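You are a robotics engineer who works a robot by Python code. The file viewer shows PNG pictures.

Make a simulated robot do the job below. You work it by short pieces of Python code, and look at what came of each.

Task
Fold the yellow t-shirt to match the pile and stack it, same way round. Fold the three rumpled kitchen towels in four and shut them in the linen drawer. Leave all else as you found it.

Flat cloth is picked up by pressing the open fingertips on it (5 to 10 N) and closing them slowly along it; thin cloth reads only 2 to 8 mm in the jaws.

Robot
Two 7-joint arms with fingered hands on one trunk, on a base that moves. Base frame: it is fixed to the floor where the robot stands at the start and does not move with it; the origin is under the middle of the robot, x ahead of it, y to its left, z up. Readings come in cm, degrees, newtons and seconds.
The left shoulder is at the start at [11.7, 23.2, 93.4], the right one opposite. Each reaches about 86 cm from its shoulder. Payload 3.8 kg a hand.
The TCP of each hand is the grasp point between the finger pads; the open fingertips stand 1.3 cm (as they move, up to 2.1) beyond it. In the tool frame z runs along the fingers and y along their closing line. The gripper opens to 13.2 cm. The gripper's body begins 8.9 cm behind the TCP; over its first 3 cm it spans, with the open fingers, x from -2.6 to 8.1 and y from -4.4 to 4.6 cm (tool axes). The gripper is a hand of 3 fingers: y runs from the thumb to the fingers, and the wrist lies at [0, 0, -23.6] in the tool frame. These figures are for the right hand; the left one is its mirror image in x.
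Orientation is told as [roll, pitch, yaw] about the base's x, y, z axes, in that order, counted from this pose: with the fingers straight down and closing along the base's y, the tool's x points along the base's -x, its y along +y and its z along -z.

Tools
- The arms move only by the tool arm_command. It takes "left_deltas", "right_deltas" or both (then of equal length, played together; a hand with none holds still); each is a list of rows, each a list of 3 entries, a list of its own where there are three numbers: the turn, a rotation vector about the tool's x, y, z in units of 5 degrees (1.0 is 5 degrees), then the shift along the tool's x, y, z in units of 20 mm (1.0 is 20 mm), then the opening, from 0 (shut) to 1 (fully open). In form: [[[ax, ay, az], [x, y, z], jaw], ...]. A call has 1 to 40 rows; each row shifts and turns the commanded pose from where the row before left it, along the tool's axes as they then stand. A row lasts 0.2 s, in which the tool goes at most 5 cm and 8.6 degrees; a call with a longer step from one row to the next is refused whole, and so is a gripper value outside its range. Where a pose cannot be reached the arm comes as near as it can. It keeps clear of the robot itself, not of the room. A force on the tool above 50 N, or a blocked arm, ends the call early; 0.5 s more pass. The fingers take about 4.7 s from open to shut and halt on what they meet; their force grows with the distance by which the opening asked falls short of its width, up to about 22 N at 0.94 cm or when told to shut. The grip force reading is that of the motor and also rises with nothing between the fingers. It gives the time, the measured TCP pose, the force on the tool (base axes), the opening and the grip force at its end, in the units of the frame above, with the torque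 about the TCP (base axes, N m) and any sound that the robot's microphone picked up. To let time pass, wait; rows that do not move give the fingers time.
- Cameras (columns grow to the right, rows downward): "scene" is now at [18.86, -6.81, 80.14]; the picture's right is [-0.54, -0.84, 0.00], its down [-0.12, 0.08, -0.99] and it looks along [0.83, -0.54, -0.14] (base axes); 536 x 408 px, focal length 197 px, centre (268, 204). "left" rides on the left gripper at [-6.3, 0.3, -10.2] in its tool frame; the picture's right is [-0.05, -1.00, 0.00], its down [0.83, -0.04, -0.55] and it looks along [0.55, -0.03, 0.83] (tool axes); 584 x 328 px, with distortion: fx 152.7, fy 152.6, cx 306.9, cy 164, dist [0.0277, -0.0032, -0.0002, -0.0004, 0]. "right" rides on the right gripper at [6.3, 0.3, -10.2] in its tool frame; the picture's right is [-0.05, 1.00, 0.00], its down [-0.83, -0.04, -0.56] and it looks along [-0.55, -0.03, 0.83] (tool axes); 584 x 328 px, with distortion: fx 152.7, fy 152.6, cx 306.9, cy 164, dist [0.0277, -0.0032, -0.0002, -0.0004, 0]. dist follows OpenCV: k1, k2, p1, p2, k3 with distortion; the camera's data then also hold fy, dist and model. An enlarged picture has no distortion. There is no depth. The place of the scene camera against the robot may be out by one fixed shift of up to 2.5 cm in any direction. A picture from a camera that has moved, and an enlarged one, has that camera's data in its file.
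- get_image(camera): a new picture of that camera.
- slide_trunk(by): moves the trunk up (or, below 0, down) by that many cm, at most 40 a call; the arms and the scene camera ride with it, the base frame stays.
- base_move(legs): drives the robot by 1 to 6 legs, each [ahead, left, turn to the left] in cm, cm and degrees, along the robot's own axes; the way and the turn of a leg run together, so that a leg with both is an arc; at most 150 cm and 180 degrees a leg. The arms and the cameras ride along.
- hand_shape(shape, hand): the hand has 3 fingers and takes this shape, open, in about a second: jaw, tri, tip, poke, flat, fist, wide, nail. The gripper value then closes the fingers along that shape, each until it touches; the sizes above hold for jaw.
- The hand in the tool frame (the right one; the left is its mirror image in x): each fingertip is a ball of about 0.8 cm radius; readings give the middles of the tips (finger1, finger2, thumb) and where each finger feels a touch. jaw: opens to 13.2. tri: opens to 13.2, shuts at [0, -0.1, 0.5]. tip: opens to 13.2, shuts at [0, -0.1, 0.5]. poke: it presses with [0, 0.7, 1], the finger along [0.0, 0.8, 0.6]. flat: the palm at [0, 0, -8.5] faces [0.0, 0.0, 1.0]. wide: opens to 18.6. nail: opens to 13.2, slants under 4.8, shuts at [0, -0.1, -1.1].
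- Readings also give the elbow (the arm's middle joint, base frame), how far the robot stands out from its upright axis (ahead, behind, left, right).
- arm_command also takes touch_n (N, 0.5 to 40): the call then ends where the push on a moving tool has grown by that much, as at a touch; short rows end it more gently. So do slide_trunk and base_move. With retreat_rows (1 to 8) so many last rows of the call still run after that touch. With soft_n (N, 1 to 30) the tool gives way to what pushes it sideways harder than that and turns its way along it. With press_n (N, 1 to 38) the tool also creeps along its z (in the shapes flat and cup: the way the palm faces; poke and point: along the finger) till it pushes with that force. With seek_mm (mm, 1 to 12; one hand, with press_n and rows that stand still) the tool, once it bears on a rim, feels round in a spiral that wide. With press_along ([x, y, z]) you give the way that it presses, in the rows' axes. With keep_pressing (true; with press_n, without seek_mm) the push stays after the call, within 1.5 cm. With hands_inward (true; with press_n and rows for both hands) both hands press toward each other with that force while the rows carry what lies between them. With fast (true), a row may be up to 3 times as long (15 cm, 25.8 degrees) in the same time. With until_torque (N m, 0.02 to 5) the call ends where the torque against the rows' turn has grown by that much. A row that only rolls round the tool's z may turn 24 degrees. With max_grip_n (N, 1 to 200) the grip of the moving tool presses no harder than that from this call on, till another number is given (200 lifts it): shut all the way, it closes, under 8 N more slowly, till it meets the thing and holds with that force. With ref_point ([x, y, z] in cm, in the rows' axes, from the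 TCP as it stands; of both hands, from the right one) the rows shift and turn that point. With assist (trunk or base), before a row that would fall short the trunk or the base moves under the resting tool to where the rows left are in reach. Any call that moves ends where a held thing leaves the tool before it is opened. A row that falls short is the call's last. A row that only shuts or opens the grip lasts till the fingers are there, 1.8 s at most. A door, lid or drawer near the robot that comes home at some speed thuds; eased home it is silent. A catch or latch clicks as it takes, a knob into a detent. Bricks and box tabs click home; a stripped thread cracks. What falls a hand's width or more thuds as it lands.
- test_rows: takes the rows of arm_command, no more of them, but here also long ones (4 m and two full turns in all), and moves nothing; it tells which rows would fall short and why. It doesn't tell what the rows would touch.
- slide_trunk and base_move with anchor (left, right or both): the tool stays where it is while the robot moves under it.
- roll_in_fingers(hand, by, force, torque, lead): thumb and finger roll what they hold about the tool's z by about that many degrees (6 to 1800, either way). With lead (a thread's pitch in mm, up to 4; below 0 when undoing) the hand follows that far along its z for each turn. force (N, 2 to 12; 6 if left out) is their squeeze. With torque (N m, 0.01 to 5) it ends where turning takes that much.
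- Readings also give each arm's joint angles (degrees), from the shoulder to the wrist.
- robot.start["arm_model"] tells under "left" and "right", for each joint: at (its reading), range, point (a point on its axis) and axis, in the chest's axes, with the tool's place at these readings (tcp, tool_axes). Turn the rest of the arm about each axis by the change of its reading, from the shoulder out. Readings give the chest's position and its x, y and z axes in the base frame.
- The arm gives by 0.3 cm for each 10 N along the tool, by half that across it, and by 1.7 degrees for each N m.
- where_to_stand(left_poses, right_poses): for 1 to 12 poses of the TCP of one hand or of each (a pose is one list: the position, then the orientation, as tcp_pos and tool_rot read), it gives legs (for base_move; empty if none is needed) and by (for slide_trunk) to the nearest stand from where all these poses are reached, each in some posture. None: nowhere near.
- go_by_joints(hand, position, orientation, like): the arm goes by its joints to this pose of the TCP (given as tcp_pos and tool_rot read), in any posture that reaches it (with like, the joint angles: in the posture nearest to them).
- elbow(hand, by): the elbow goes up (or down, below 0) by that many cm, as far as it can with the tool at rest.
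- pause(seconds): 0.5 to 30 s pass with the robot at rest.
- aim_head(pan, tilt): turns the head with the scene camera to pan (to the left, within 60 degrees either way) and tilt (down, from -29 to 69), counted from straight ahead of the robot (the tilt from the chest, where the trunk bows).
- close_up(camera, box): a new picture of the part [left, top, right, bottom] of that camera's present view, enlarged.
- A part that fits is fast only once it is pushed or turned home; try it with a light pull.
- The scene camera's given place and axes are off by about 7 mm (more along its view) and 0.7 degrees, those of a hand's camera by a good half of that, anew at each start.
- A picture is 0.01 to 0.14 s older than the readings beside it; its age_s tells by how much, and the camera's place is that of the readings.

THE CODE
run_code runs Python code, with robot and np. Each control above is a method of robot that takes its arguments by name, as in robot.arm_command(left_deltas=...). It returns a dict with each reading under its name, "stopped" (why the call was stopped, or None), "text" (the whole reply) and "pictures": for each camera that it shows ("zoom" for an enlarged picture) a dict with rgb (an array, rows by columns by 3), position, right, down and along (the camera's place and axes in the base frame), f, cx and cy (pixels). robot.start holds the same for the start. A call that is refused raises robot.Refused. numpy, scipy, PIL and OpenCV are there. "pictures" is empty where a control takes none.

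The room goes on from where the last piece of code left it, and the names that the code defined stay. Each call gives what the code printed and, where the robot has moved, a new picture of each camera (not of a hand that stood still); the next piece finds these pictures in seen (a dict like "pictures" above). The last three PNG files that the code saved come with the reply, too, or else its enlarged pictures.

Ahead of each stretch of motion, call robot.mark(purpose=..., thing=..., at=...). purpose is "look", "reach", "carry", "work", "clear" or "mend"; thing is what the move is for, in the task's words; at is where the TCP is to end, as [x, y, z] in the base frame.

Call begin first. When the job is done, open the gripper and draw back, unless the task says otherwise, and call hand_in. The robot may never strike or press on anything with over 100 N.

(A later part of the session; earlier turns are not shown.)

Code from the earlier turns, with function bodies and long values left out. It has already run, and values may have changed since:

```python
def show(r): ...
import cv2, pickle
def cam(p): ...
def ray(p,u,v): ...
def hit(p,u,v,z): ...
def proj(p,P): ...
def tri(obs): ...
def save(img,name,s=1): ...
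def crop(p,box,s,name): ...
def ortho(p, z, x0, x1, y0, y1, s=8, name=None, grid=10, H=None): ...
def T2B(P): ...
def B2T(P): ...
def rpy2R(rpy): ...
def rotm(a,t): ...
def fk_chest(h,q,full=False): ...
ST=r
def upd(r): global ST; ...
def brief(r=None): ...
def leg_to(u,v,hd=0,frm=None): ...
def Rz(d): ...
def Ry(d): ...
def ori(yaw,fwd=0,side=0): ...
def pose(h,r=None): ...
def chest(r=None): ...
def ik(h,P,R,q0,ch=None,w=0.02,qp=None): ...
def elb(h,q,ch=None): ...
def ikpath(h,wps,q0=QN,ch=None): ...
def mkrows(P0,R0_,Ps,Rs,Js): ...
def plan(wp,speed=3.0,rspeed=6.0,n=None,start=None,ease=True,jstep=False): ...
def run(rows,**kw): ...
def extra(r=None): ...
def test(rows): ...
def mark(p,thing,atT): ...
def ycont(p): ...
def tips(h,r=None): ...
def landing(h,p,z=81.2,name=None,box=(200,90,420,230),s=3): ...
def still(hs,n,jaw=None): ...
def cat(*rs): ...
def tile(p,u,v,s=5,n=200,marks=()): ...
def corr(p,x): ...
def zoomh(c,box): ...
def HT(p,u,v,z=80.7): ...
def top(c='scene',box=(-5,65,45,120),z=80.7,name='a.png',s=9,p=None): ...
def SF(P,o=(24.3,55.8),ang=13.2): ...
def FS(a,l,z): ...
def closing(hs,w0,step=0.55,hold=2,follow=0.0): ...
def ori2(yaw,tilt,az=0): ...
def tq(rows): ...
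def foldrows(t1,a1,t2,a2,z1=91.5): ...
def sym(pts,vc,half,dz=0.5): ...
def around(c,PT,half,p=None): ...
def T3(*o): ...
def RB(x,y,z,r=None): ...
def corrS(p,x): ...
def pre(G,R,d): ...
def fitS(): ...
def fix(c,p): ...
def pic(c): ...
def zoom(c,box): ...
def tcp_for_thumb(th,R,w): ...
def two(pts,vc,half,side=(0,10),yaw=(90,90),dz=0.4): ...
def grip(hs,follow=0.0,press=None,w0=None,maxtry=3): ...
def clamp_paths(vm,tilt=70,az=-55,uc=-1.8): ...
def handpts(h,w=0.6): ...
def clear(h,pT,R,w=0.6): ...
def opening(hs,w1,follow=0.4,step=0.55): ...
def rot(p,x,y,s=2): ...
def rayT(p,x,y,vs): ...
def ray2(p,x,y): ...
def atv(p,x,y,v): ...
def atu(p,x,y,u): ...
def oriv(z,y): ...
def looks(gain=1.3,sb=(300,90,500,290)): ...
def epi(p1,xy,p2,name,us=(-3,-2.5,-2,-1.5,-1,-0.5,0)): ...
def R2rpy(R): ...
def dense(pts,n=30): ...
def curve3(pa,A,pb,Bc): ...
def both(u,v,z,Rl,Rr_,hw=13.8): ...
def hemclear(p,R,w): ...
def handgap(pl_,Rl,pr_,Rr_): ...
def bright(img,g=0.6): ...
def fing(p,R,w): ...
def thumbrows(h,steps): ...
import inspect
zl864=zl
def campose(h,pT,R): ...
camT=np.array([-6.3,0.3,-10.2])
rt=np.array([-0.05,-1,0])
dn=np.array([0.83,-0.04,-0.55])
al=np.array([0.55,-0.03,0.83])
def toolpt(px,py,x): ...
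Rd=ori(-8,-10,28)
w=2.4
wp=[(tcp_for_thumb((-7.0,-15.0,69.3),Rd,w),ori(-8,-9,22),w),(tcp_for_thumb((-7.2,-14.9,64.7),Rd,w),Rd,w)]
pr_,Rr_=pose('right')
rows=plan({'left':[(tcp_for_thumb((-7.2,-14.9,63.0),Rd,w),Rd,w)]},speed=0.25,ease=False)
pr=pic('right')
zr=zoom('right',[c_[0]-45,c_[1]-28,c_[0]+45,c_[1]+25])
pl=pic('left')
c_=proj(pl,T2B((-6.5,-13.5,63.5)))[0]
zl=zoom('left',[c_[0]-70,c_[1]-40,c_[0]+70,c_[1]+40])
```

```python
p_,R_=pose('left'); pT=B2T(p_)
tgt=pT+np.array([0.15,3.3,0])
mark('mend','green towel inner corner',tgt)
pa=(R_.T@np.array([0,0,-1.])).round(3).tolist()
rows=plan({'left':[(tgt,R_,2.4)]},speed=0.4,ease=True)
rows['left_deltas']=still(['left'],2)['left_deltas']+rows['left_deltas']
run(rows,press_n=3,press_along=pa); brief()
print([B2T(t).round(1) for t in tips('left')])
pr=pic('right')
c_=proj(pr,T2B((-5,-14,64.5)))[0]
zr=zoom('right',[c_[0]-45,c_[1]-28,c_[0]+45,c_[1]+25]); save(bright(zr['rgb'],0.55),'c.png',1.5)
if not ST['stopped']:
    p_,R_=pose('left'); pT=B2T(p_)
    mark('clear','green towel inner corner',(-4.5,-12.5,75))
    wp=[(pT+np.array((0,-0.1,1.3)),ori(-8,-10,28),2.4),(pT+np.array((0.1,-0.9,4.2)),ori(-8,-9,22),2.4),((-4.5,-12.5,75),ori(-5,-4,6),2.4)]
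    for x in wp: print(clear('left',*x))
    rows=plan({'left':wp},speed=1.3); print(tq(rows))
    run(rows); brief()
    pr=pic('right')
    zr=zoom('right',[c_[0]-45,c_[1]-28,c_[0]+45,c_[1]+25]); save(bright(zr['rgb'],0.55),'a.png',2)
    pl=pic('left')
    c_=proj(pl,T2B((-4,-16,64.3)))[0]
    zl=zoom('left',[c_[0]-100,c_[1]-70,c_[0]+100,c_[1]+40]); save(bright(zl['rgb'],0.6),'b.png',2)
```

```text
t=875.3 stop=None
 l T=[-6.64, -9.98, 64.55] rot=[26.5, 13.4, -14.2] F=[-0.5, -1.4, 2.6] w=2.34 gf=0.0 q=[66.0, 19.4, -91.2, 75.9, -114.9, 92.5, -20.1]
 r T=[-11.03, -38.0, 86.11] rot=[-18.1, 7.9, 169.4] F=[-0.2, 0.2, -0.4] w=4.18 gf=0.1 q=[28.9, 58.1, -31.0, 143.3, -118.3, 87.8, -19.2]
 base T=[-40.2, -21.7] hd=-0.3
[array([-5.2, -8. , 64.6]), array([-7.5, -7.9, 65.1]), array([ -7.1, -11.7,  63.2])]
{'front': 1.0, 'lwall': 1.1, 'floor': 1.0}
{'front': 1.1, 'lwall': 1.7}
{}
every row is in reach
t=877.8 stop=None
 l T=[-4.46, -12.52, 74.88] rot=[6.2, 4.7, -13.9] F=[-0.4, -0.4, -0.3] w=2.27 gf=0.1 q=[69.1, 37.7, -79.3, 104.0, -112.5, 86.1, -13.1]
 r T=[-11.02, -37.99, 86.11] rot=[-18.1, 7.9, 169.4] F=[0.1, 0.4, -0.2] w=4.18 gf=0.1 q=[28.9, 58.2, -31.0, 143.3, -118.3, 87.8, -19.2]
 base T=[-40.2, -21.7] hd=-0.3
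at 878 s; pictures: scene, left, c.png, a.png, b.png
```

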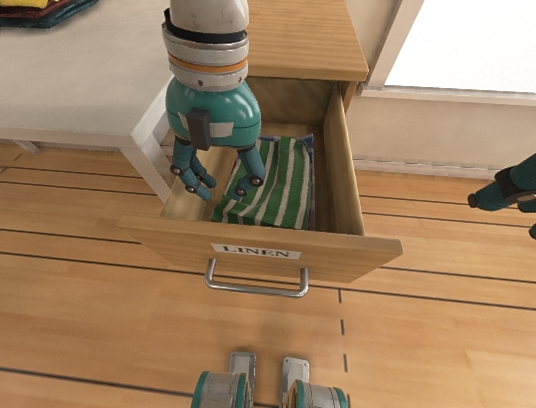

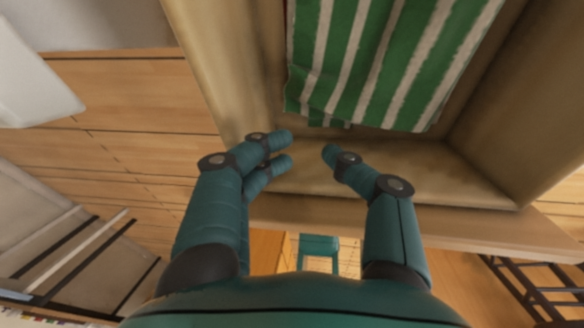

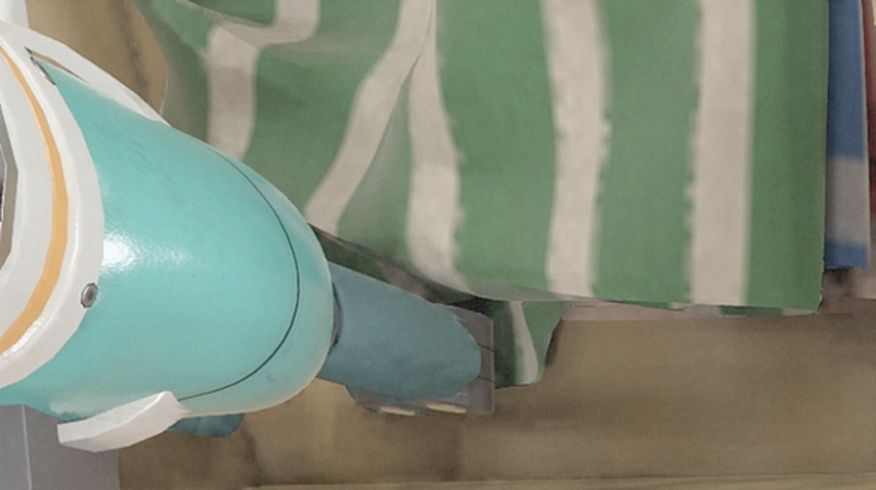

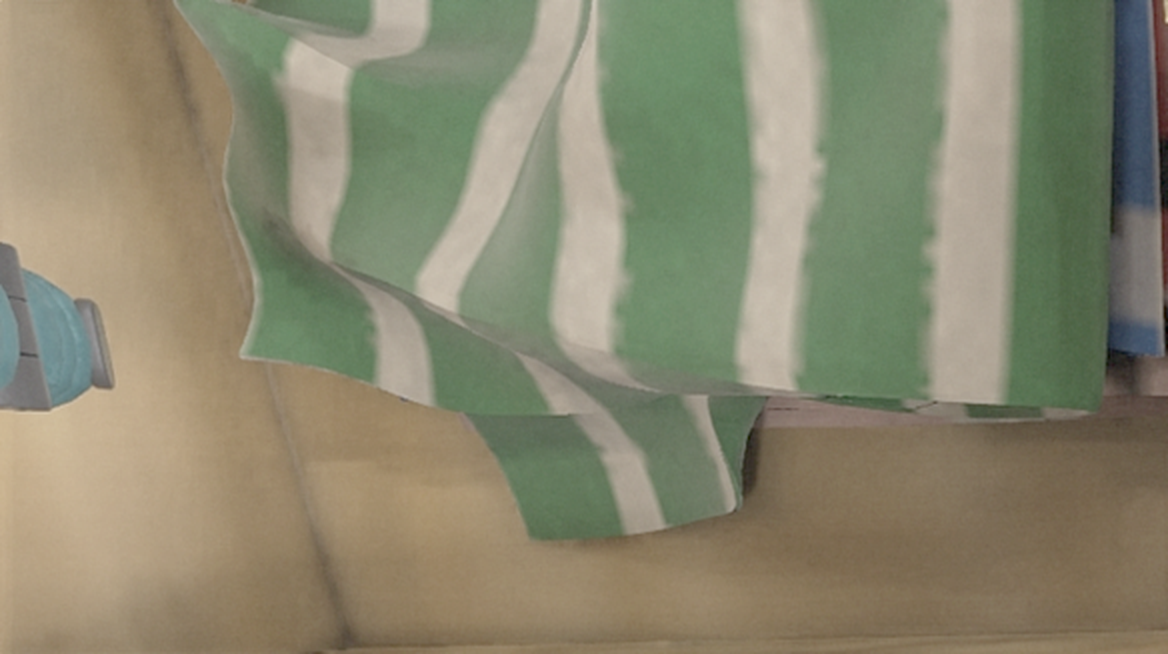

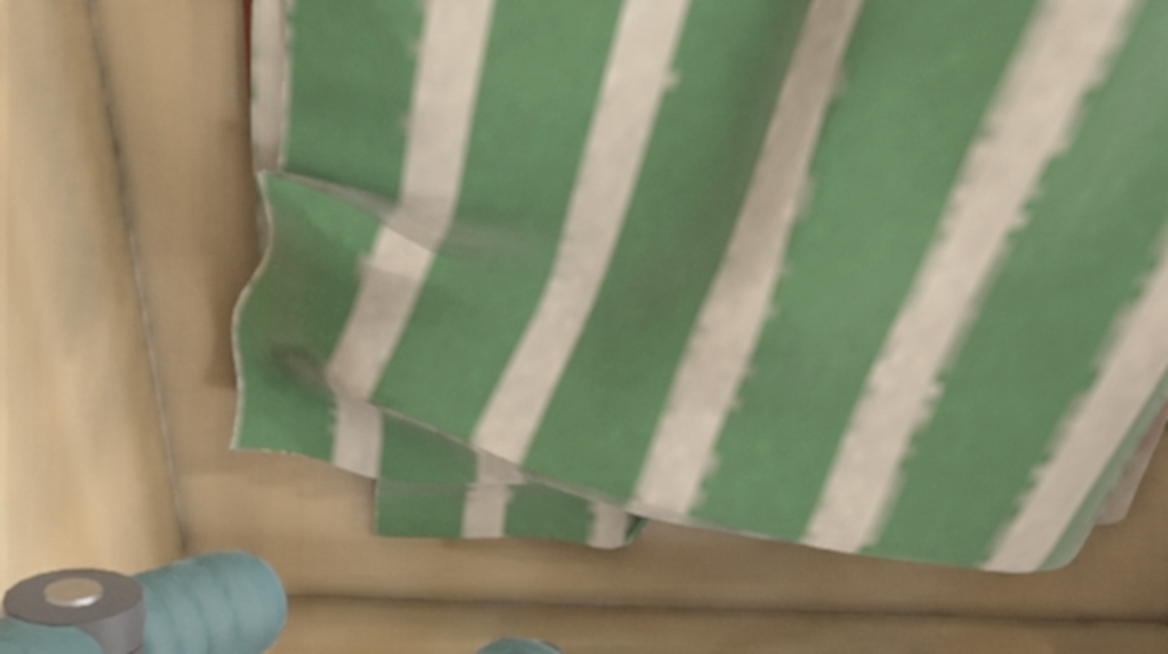

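```python
zr878=zr; zl878=zl
for nm,a,b in [('inner tip',(530,538),(375,533)),('s1a',(624,534),(462,537)),('s2',(735,510),(622,546)),('outer corner',(243,357),(232,448)),('pleat0',(175,2),(258,175)),('stripe4',(738,385),(806,543))]:
    print(nm,T3((zr,a[0]/2,a[1]/2),(zl,b[0]/2,b[1]/2)))
zs=zoom('scene',[196,120,336,240]); save(bright(zs['rgb'],0.55),'a.png',2)
zr2=zoom('right',[170,0,300,110]); save(bright(zr2['rgb'],0.6),'c.png',2)
```

```text
inner tip (array([ -7.7, -10.9,  63.4]), [0.27, 0.27])
s1a (array([ -7.7, -13.1,  63.5]), [0.24, 0.24])
s2 (array([ -7.3, -16.9,  64.9]), [0.33, 0.33])
outer corner (array([-4.6, -8.1, 66.1]), [0.28, 0.28])
pleat0 (array([ 0.5, -9.3, 66.6]), [0.31, 0.31])
stripe4 (array([ -5.5, -19.9,  68.1]), [0.26, 0.26])
at 878 s; pictures: a.png, c.png
```

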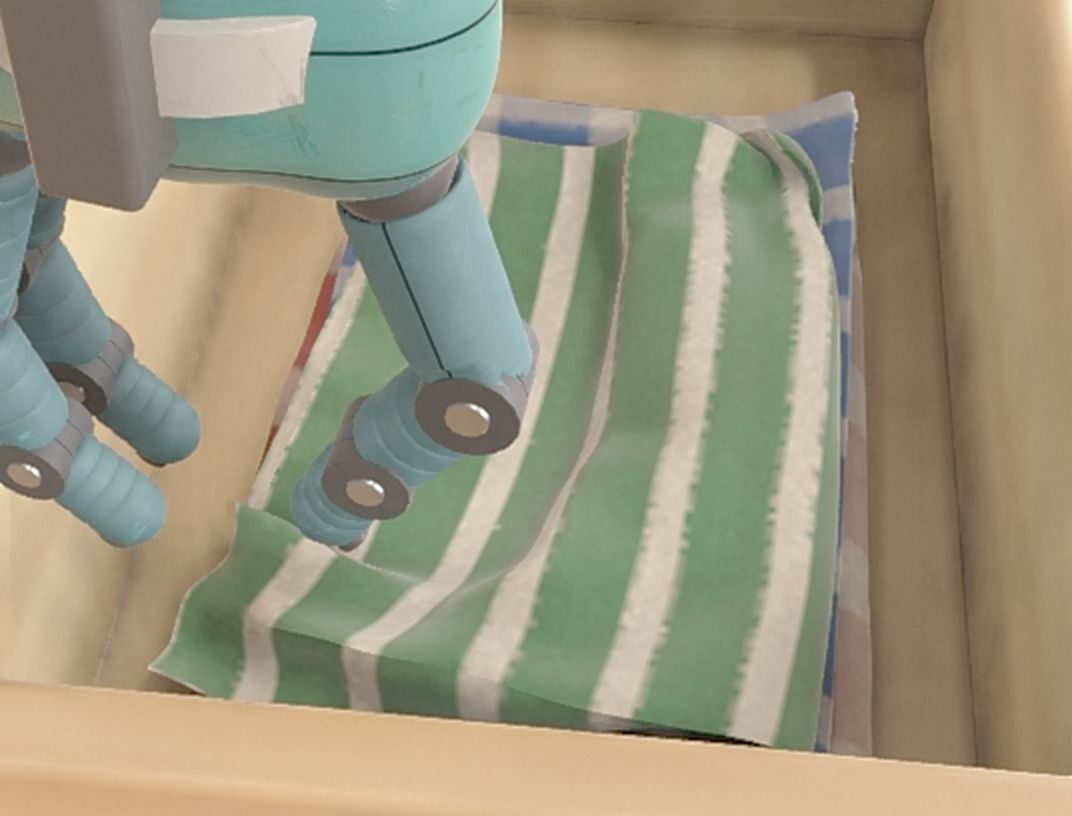

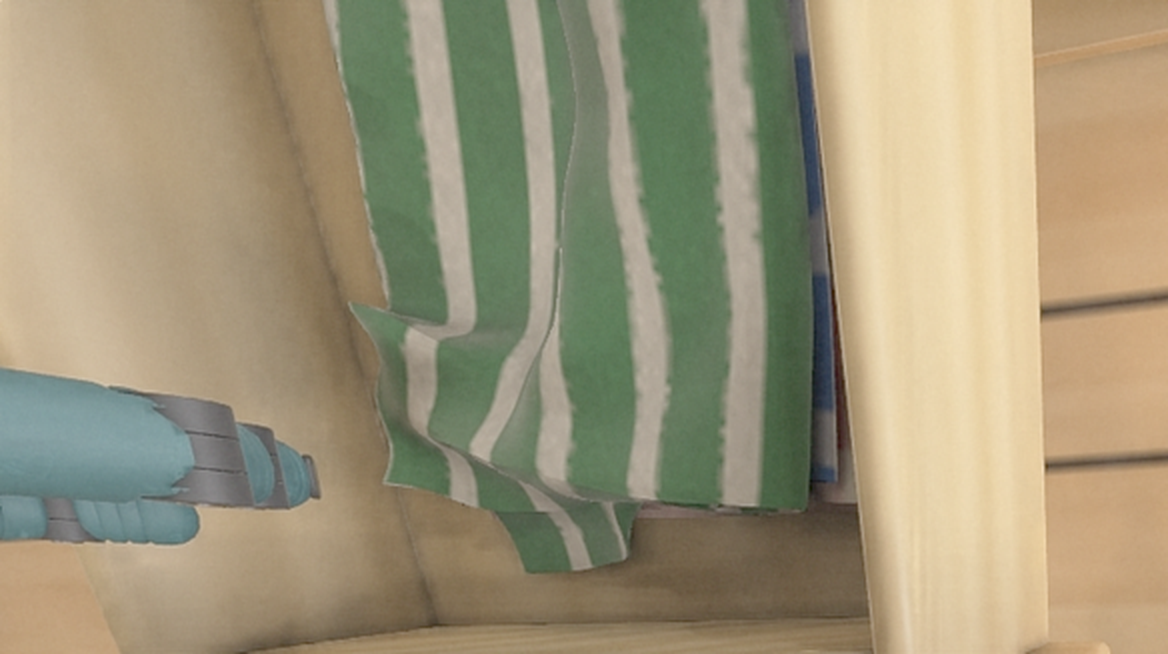

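```python
mark('clear','green towel',(0,0,92))
wp=[((-3.5,-11.5,82),ori(-3,0,4),4.0),((0,0,92),ori(0,10,-5),4.0)]
for x in wp: print(clear('left',*x))
rows=plan({'left':wp},speed=3.0); print(tq(rows))
run(rows); brief()
zs=zoom('scene',[196,120,336,240]); save(bright(zs['rgb'],0.6),'a.png',2)
pl=pic('left')
c_=proj(pl,T2B((6,-17,65)))[0]; print(c_)
zl=zoom('left',[max(c_[0]-90,0),max(c_[1]-75,0),c_[0]+90,c_[1]+75]); save(bright(zl['rgb'],0.6),'b.png',2)
ps=pic('scene')
ortho(zs,65.0,-8,26,-32,-4,s=22,name='c.png',H=T2B,grid=5)
```

```text
{}
{}
every row is in reach
t=880.2 stop=None
 l T=[-0.09, 0.11, 92.03] rot=[-5.4, -10.2, -9.0] F=[-0.5, -0.3, -0.5] w=3.82 gf=0.2 q=[68.8, 76.1, -59.6, 127.9, -101.2, 77.4, -22.0]
 r T=[-11.03, -38.0, 86.11] rot=[-18.1, 7.8, 169.3] F=[0.0, 0.2, -0.4] w=4.18 gf=0.1 q=[28.9, 58.2, -31.0, 143.3, -118.3, 87.8, -19.2]
 base T=[-40.2, -21.7] hd=-0.3
[369.77  89.03]
at 880 s; pictures: scene, left, a.png, b.png, c.png
```

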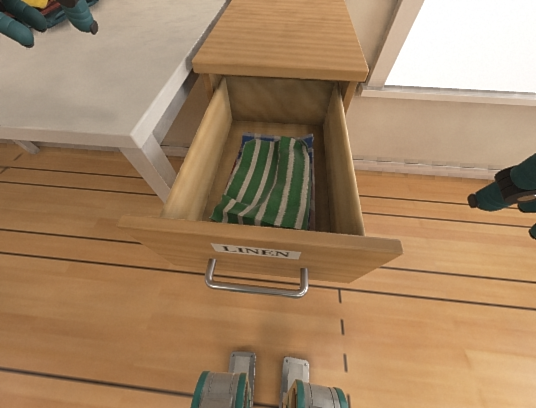

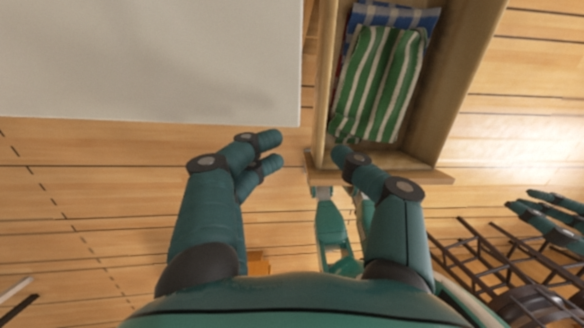

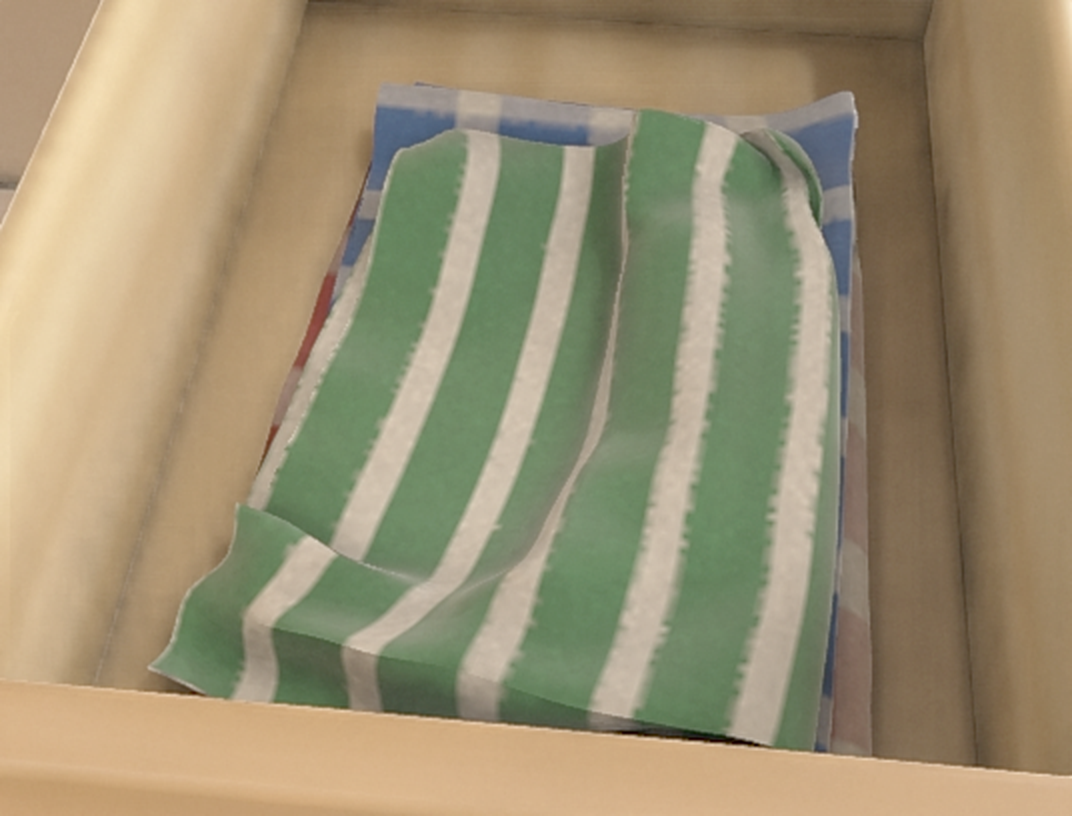

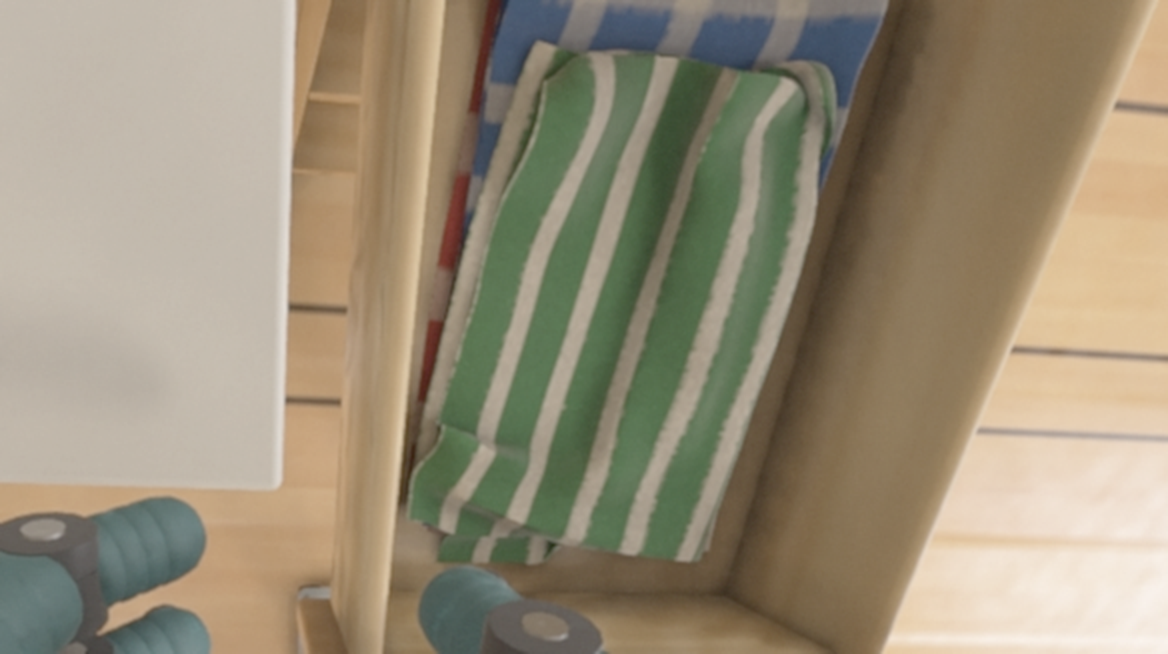

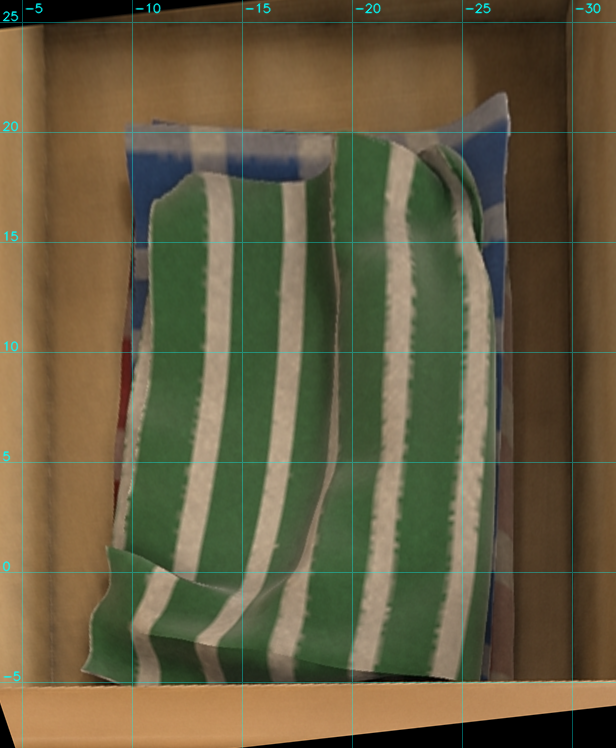

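```python
zs880=zs; zl880=zl
for nm,a,b in [('s1 far',(483,133),(600,55)),('s2 far',(578,147),(667,58)),('s3 far',(637,112),(730,69)),('s4 far',(722,126),(790,80)),('far-left top',(396,153),(545,85)),('blue far right',(853,95),None),('s4 near',(613,712),(632,553)),('s5 near',(752,742),(690,558)),('pleat',(238,505),(440,425))]:
    if b: print(nm,T3((zs,a[0]/2,a[1]/2),(zl,b[0]/2,b[1]/2)))
```

```text
s1 far (array([ 16.5, -14.2,  66.3]), [0.1, 0.1])
s2 far (array([ 16.8, -17.5,  65.9]), [0.17, 0.17])
s3 far (array([ 16. , -19.4,  68.1]), [0.07, 0.07])
s4 far (array([ 15.8, -22.3,  68. ]), [0.15, 0.15])
far-left top (array([ 15.1, -11.6,  66.6]), [0.3, 0.3])
s4 near (array([ -5.8, -20.6,  68. ]), [0.13, 0.13])
s5 near (array([ -6.1, -24.1,  67.9]), [0.27, 0.27])
pleat (array([ 0.6, -9.2, 65.8]), [0.01, 0.01])
at 880 s; pictures: none, as the robot has not moved
```

```python
import os
print(sorted(os.listdir('.'))[:100])
L_=[]
for k,v in list(globals().items()):
    if isinstance(v,dict) and 'rgb' in v and 'position' in v:
        L_.append((k,B2T(v['position']).round(0).tolist(),round(v['f'])))
for x in L_: print(x)
```

```text
['.link', '.mark', '.new', '.shown', 'a.png', 'a0.png', 'b.png', 'c.png', 'l.png', 'l2.png', 'now.json', 'o.png', 'o0.png', 'o1.png', 'o2.png', 'pics', 'printed.txt', 'r.png', 's.png']
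('S0', [-24.0, 10.0, 103.0], 197)
('R0', [-15.0, -21.0, 116.0], 153)
('L0', [4.0, 10.0, 124.0], 153)
('z1', [30.0, 140.0, 112.0], 396)
('z2', [2.0, 129.0, 101.0], 440)
('z3', [2.0, 129.0, 101.0], 847)
('SS', [-26.0, -0.0, 80.0], 197)
('LS', [4.0, 10.0, 99.0], 153)
('RS', [-15.0, -21.0, 91.0], 153)
('z4', [30.0, 140.0, 112.0], 365)
('z5', [32.0, 105.0, 110.0], 267)
('z6', [2.0, 129.0, 101.0], 378)
('za', [7.0, -13.0, 77.0], 456)
('zb', [-20.0, -21.0, 97.0], 1057)
('zc', [17.0, -56.0, 101.0], 720)
('S2', [-3.0, 85.0, 101.0], 197)
('zs', [-20.0, -21.0, 98.0], 671)
('S3', [-3.0, 85.0, 101.0], 197)
('L3', [20.0, 99.0, 94.0], 153)
('S4', [-3.0, 85.0, 101.0], 197)
('L4', [9.0, 99.0, 141.0], 153)
('S5', [-3.0, 85.0, 101.0], 197)
('S4s', [-4.0, 85.0, 104.0], 197)
('pr', [-7.0, -41.0, 95.0], 153)
('pl', [4.0, 2.0, 104.0], 153)
('S6', [1.0, 85.0, 101.0], 197)
('R6', [37.0, 65.0, 102.0], 153)
('L6', [40.0, 97.0, 106.0], 153)
('S7', [1.0, 85.0, 101.0], 197)
('R7', [48.0, 68.0, 96.0], 153)
('L7', [47.0, 101.0, 97.0], 153)
('S', [-12.0, 20.0, 100.0], 197)
('S1c', [-2.0, 86.0, 100.0], 197)
('Ll', [11.0, 21.0, 101.0], 153)
('zl', [4.0, 2.0, 104.0], 341)
('zr', [-7.0, -41.0, 95.0], 950)
('z1_', [2.0, 41.0, 110.0], 378)
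('z2_', [13.0, 19.0, 149.0], 248)
('z3_', [2.0, 41.0, 110.0], 402)
('z2c', [-24.0, 11.0, 103.0], 587)
('R1c', [2.0, 56.0, 115.0], 153)
('z4_', [2.0, 48.0, 100.0], 881)
('Sraw', [-29.0, 26.0, 108.0], 197)
('zt', [-29.0, 26.0, 108.0], 813)
('zl2', [-18.0, 36.0, 88.0], 419)
('zl3', [-15.0, 29.0, 89.0], 359)
('zs2', [-20.0, -21.0, 97.0], 1762)
('zr2', [-7.0, -41.0, 95.0], 467)
('zr3', [-22.0, 82.0, 85.0], 626)
('z3c', [-23.0, 11.0, 102.0], 447)
('SSc', [-26.0, 1.0, 79.0], 197)
('RSc', [-14.0, -21.0, 90.0], 153)
('pp', [-5.0, -42.0, 95.0], 153)
('ps', [-20.0, -21.0, 98.0], 197)
('ps2', [-25.0, -12.0, 97.0], 197)
('pl2', [-7.0, -23.0, 79.0], 153)
('pr2', [18.0, -25.0, 78.0], 153)
('zs1', [2.0, 129.0, 101.0], 1490)
('z7', [-21.0, 89.0, 99.0], 881)
('z8', [23.0, 82.0, 92.0], 418)
('z9', [6.0, -14.0, 88.0], 253)
('p0', [-13.0, 90.0, 98.0], 197)
('z10', [-21.0, 89.0, 98.0], 700)
('z11', [-24.0, -12.0, 98.0], 745)
('z12', [-2.0, 106.0, 100.0], 314)
('zz', [-24.0, -12.0, 98.0], 914)
('zl839', [4.0, -10.0, 80.0], 315)
('pl839', [4.0, -10.0, 80.0], 153)
('zl853', [1.0, -15.0, 82.0], 563)
('zl864', [2.0, -15.0, 84.0], 453)
('zs864', [-20.0, -21.0, 97.0], 671)
('zr868', [-7.0, -41.0, 95.0], 920)
('zr878', [-7.0, -41.0, 95.0], 950)
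('zl878', [3.0, -14.0, 85.0], 452)
('zs880', [-20.0, -21.0, 98.0], 671)
('zl880', [4.0, 2.0, 104.0], 341)
at 880 s; pictures: none, as the robot has not moved
```

```python
def sheet(names,fn):
    ims=[cv2.resize(bright(globals()[n]['rgb'],0.7),(560,400)) for n in names]
    for im,n in zip(ims,names): cv2.putText(im,n,(5,20),0,0.7,(255,0,0),2)
    save(np.vstack([np.hstack(ims[:2]),np.hstack(ims[2:4])]),fn)
sheet(['zz','z11','z9','za'],'a.png')
sheet(['ps2','pl2','pr2','zt'],'b.png')
```

```text
at 880 s; pictures: a.png, b.png
```

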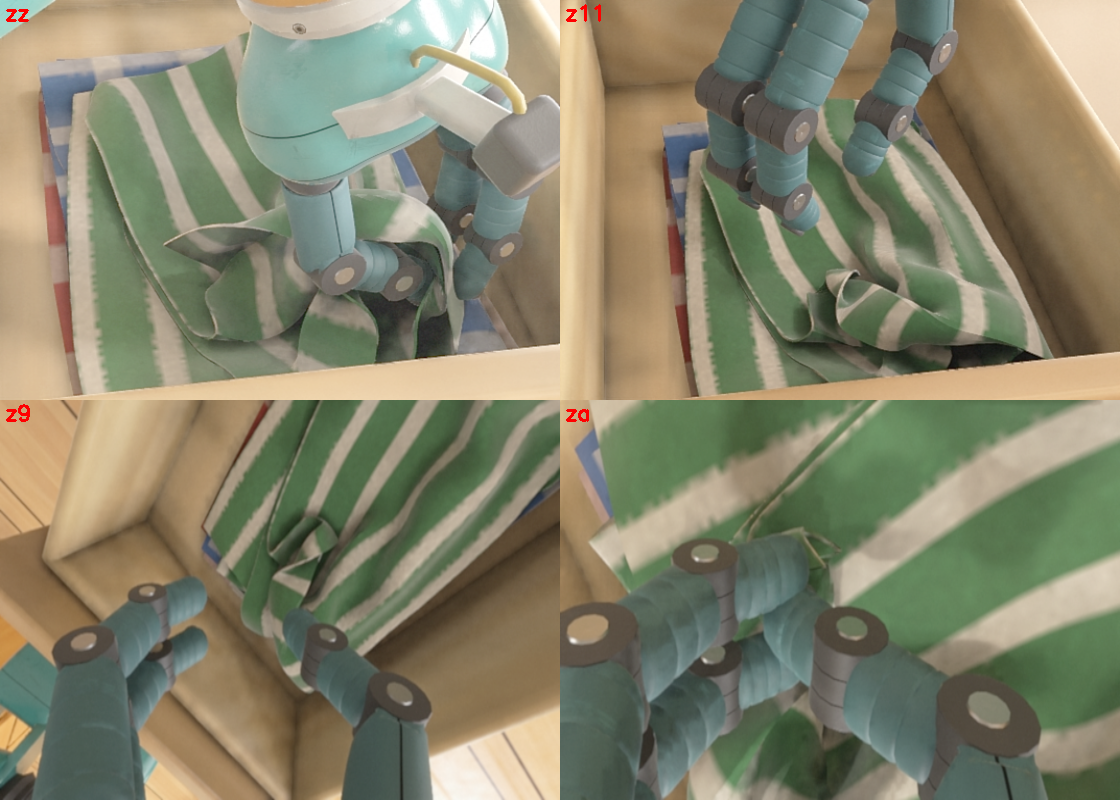

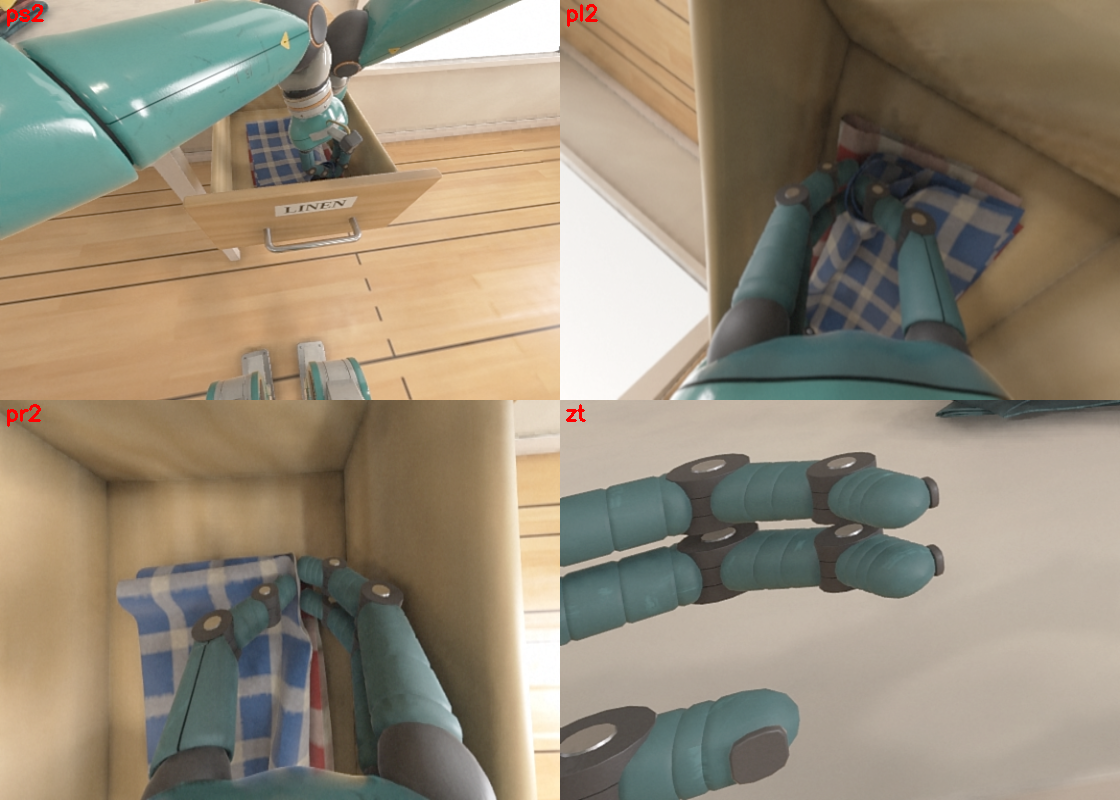

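```python
Rq=ori(270,0,0)
wp=[((-3,-29,86),ori(222,5,10),13.0),((4.6,-22.2,80),ori(264,1,2),13.0),((5.2,-21.8,70.6),Rq,13.0)]
pl_,Rl_=pose('left')
for x in wp+[((5.2,-23.2,65.6),Rq,13.0)]: print(clear('right',*x),handgap(B2T(pl_),Rl_,x[0],x[1]))
rows=plan({'right':wp+[((5.2,-23.2,65.6),Rq,13.0)]},speed=2.6,rspeed=7); print(len(rows['right_deltas']),tq(rows))
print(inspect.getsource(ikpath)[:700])
print([l for l in ST['text'].split('\n') if 'allow' in l])
print([ (j['range']) for j in robot.start['arm_model']['right']['joints']] if 'joints' in robot.start['arm_model']['right'] else robot.start['arm_model']['right'])
```

```text
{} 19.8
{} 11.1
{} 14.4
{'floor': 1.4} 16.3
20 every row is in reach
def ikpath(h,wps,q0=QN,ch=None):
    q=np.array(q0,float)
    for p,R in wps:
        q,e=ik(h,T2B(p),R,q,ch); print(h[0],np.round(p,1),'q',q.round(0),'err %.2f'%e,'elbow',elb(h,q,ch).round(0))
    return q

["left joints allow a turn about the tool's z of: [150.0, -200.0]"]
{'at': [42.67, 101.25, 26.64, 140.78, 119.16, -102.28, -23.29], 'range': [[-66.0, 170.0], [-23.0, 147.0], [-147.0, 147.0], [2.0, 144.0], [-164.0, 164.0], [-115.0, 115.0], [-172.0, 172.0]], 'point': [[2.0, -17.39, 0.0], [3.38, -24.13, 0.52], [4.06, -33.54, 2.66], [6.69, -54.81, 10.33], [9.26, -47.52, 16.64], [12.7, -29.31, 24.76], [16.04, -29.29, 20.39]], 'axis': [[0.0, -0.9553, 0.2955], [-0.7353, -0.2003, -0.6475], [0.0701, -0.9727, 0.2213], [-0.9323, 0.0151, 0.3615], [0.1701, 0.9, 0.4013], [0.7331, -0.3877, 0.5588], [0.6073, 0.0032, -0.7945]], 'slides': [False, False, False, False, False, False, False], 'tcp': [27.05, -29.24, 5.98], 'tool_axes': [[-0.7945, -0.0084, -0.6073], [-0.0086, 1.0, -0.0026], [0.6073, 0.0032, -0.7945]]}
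at 880 s; pictures: scene
```

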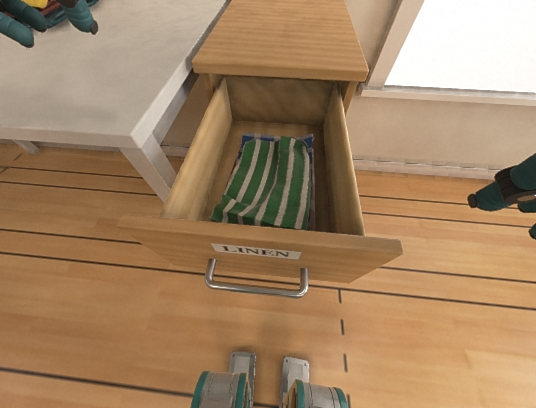

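```python
mark('work','green towel',(5.2,-21.8,70.6))
rows=plan({'right':wp},speed=2.6,rspeed=7)
run(rows); brief()
print([B2T(t).round(1) for t in tips('right')])
pr=pic('right'); save(bright(pr['rgb'],0.6),'b.png',2)
zs=zoom('scene',[206,120,346,240]); save(bright(zs['rgb'],0.6),'a.png',2)
print(B2T(pr['position']).round(1))
```

```text
t=884.3 stop=None
 l T=[-0.09, 0.1, 92.0] rot=[-5.3, -10.2, -8.9] F=[-0.2, -0.4, -0.5] w=3.82 gf=0.1 q=[68.9, 76.1, -59.6, 127.9, -101.3, 77.5, -21.8]
 r T=[5.26, -21.81, 70.63] rot=[0.0, 0.0, -98.9] F=[-0.1, 0.3, -0.1] w=13.07 gf=0.0 q=[68.0, 18.0, -71.1, 70.7, -119.1, 79.1, -114.7]
 base T=[-40.2, -21.7] hd=-0.3
[array([ 12.5, -20.6,  70.2]), array([ 12.5, -23. ,  70.2]), array([ -2.1, -21.8,  70.2])]
[  5.5 -16.3  79.7]
at 884 s; pictures: scene, right, b.png, a.png
```

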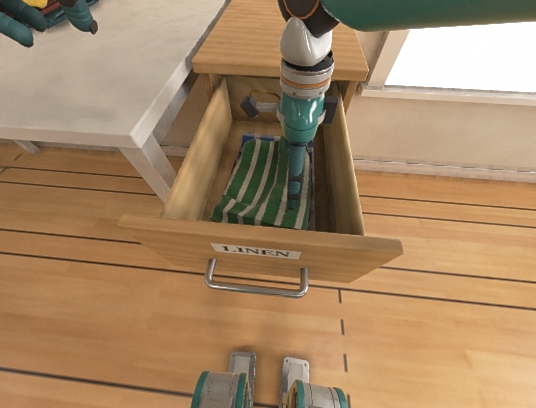

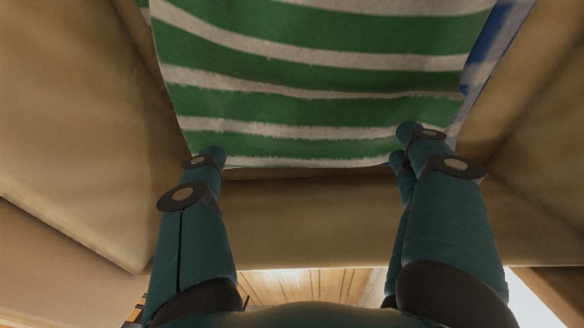

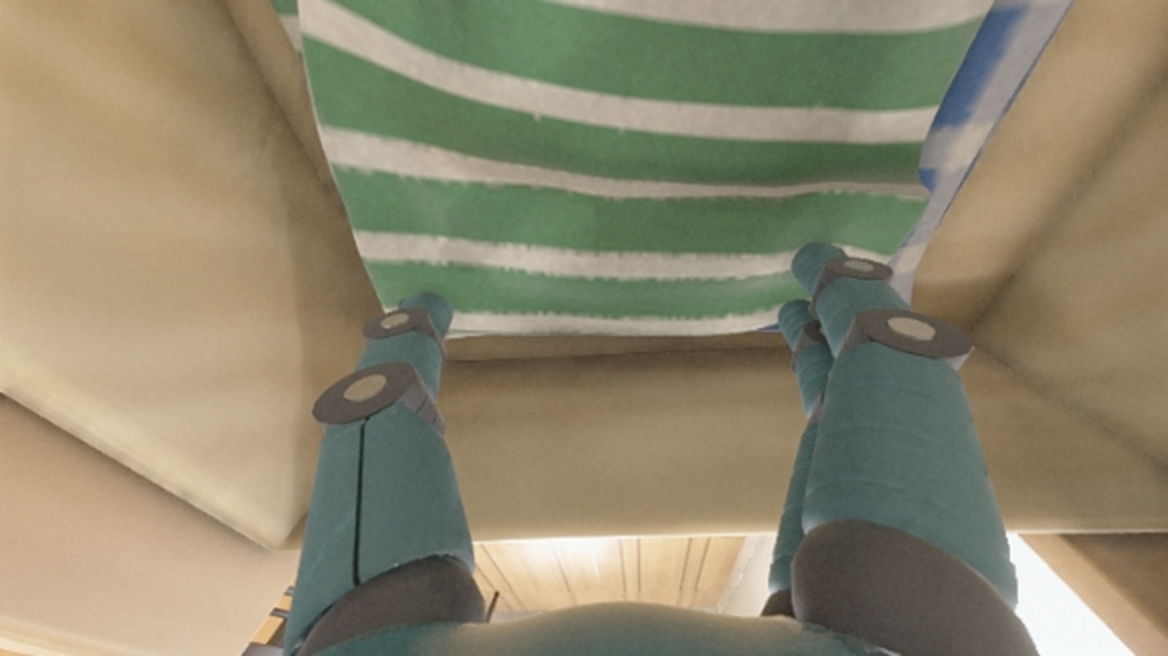

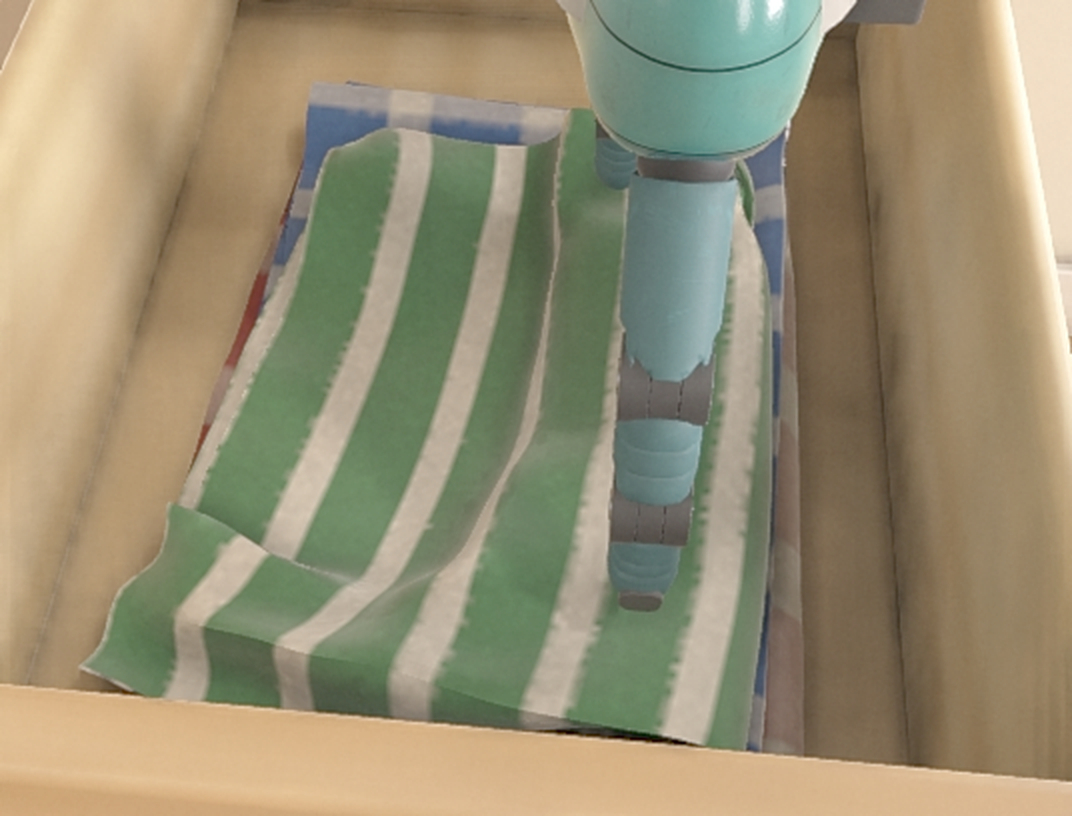

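```python
mark('work','green towel',(5.2,-23.5,65.6))
rows=plan({'right':[((5.2,-21.8,69.3),Rq,13.0),((5.2,-23.4,66.9),Rq,13.0),((5.2,-23.6,64.9),Rq,13.0)]},speed=0.35,ease=False)
run(rows,touch_n=4); brief()
print([B2T(t).round(1) for t in tips('right')]); print([l for l in ST['text'].split('\n') if 'touch' in l or 'feel' in l])
pr=pic('right'); save(bright(pr['rgb'],0.6),'b.png',2)
zs=zoom('scene',[206,120,346,240]); save(bright(zs['rgb'],0.6),'a.png',2)
```

```text
STOPPED stopped in row 18 (right hand): the force on the tool changed by as much as was asked; the commanded pose now lies on the row's line, as far along as the tool got
t=888.4 stop=stopped in row 18 (right hand): the force on the tool changed by as much as was asked; the commanded pose now lies on the row's line, as far along as the tool got
 l T=[-0.12, 0.09, 91.98] rot=[-5.3, -10.2, -8.9] F=[-0.4, -0.3, -0.2] w=3.82 gf=0.0 q=[68.8, 76.0, -59.6, 127.9, -101.3, 77.5, -21.8]
 r T=[5.19, -23.46, 65.72] rot=[-0.1, 0.1, -99.5] F=[-0.3, 0.2, 2.6] w=12.85 gf=0.0 q=[64.0, 16.5, -72.0, 64.2, -121.6, 73.7, -118.5]
 base T=[-40.2, -21.7] hd=-0.3
[array([ 12.5, -22.3,  65.2]), array([ 12.4, -24.7,  65.2]), array([ -2.2, -23.4,  65.3])]
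[]
at 889 s; pictures: scene, right, b.png, a.png
```

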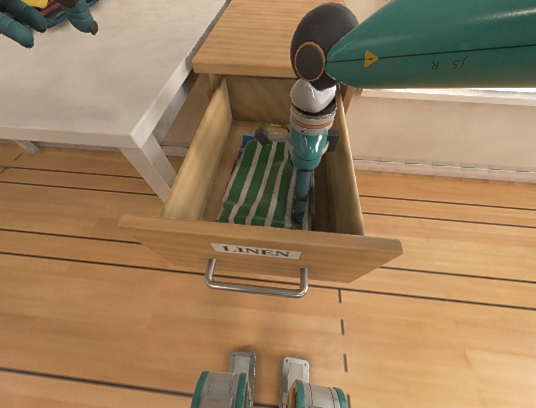

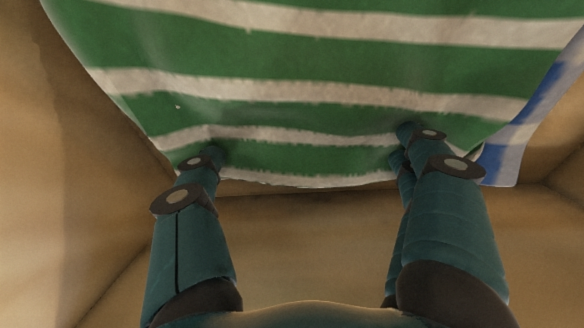

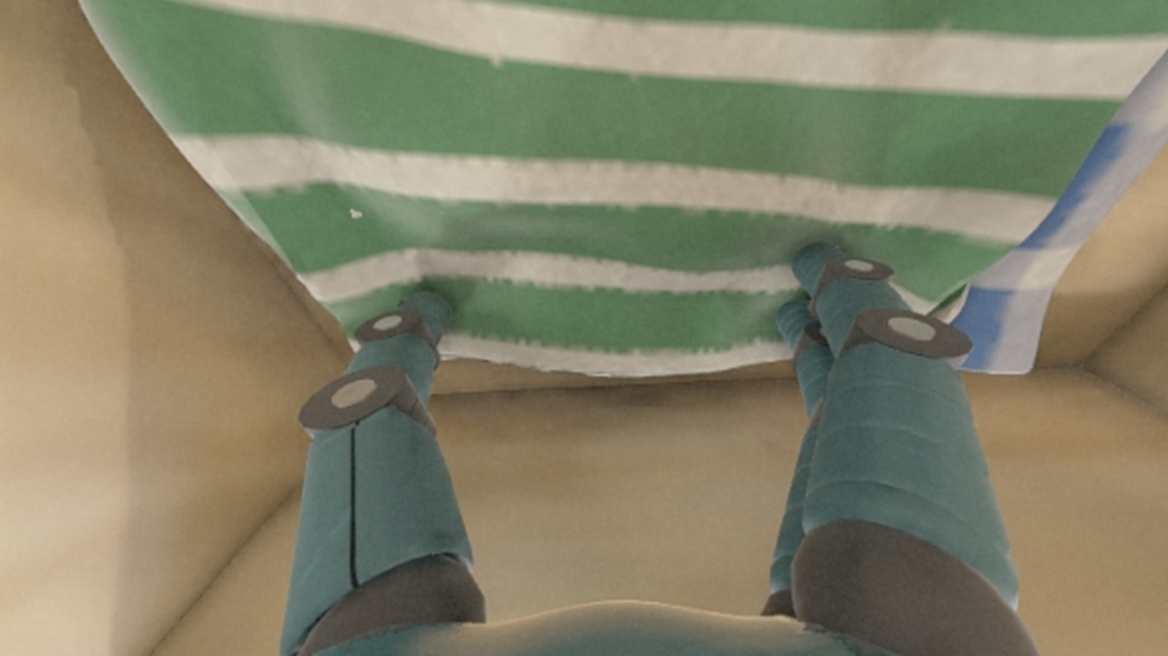

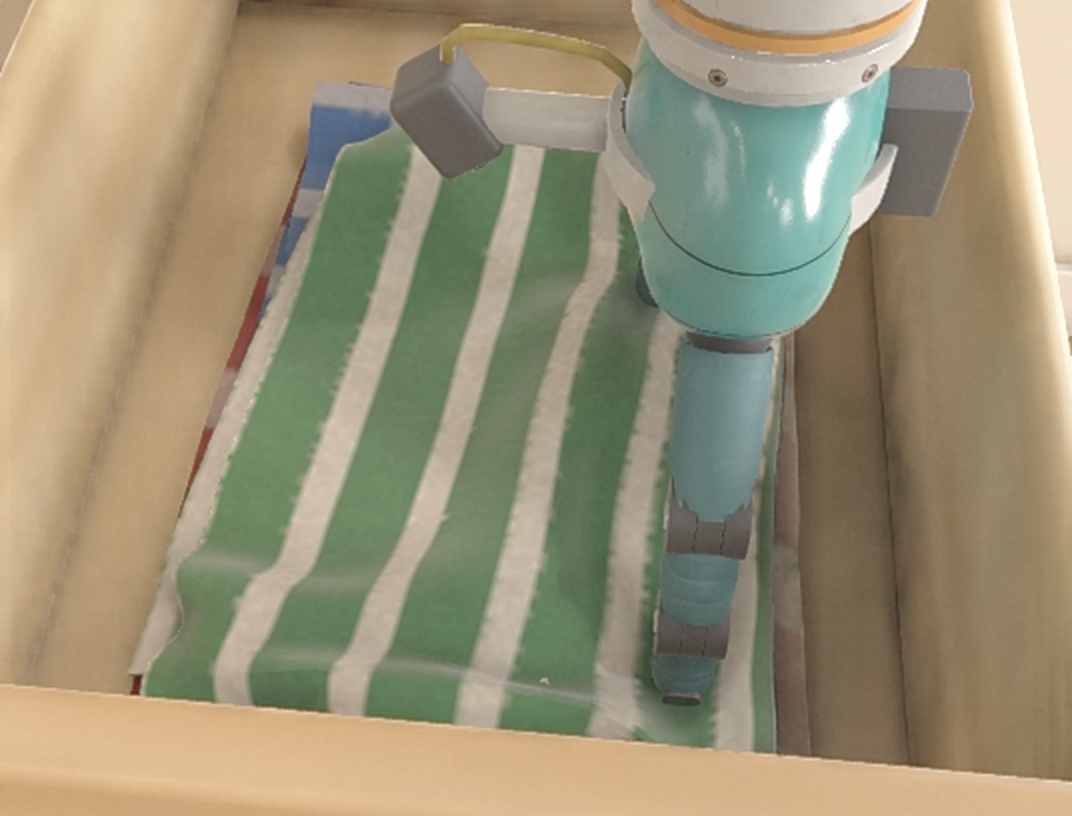

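```python
mark('clear','green towel',(0,-23,82))
rows=plan({'right':[((5.2,-23.5,68.5),Rq,13.0),((4.8,-23.5,74),Rq,9.0),((0,-23,82),ori(258,4,0),7.0)]},speed=2.0); print(tq(rows))
run(rows); brief()
pr=pic('right'); save(bright(pr['rgb'],0.6),'c.png',2)
zs=zoom('scene',[196,120,336,240]); save(bright(zs['rgb'],0.6),'a.png',2)
pl=pic('left')
c_=proj(pl,T2B((6,-17,65)))[0]
zl=zoom('left',[max(c_[0]-90,0),max(c_[1]-75,0),c_[0]+90,c_[1]+75]); save(bright(zl['rgb'],0.6),'b.png',2)
```

```text
every row is in reach
t=891.5 stop=None
 l T=[-0.1, 0.1, 92.0] rot=[-5.3, -10.2, -8.9] F=[-0.6, -0.3, -0.3] w=3.82 gf=0.0 q=[68.8, 75.9, -59.7, 127.8, -101.3, 77.5, -21.9]
 r T=[-0.09, -23.02, 81.92] rot=[4.0, 0.9, -111.1] F=[0.0, 0.1, -0.7] w=6.95 gf=0.0 q=[69.4, 27.8, -65.1, 101.7, -119.3, 94.6, -86.0]
 base T=[-40.2, -21.7] hd=-0.3
at 892 s; pictures: scene, right, c.png, a.png, b.png
```

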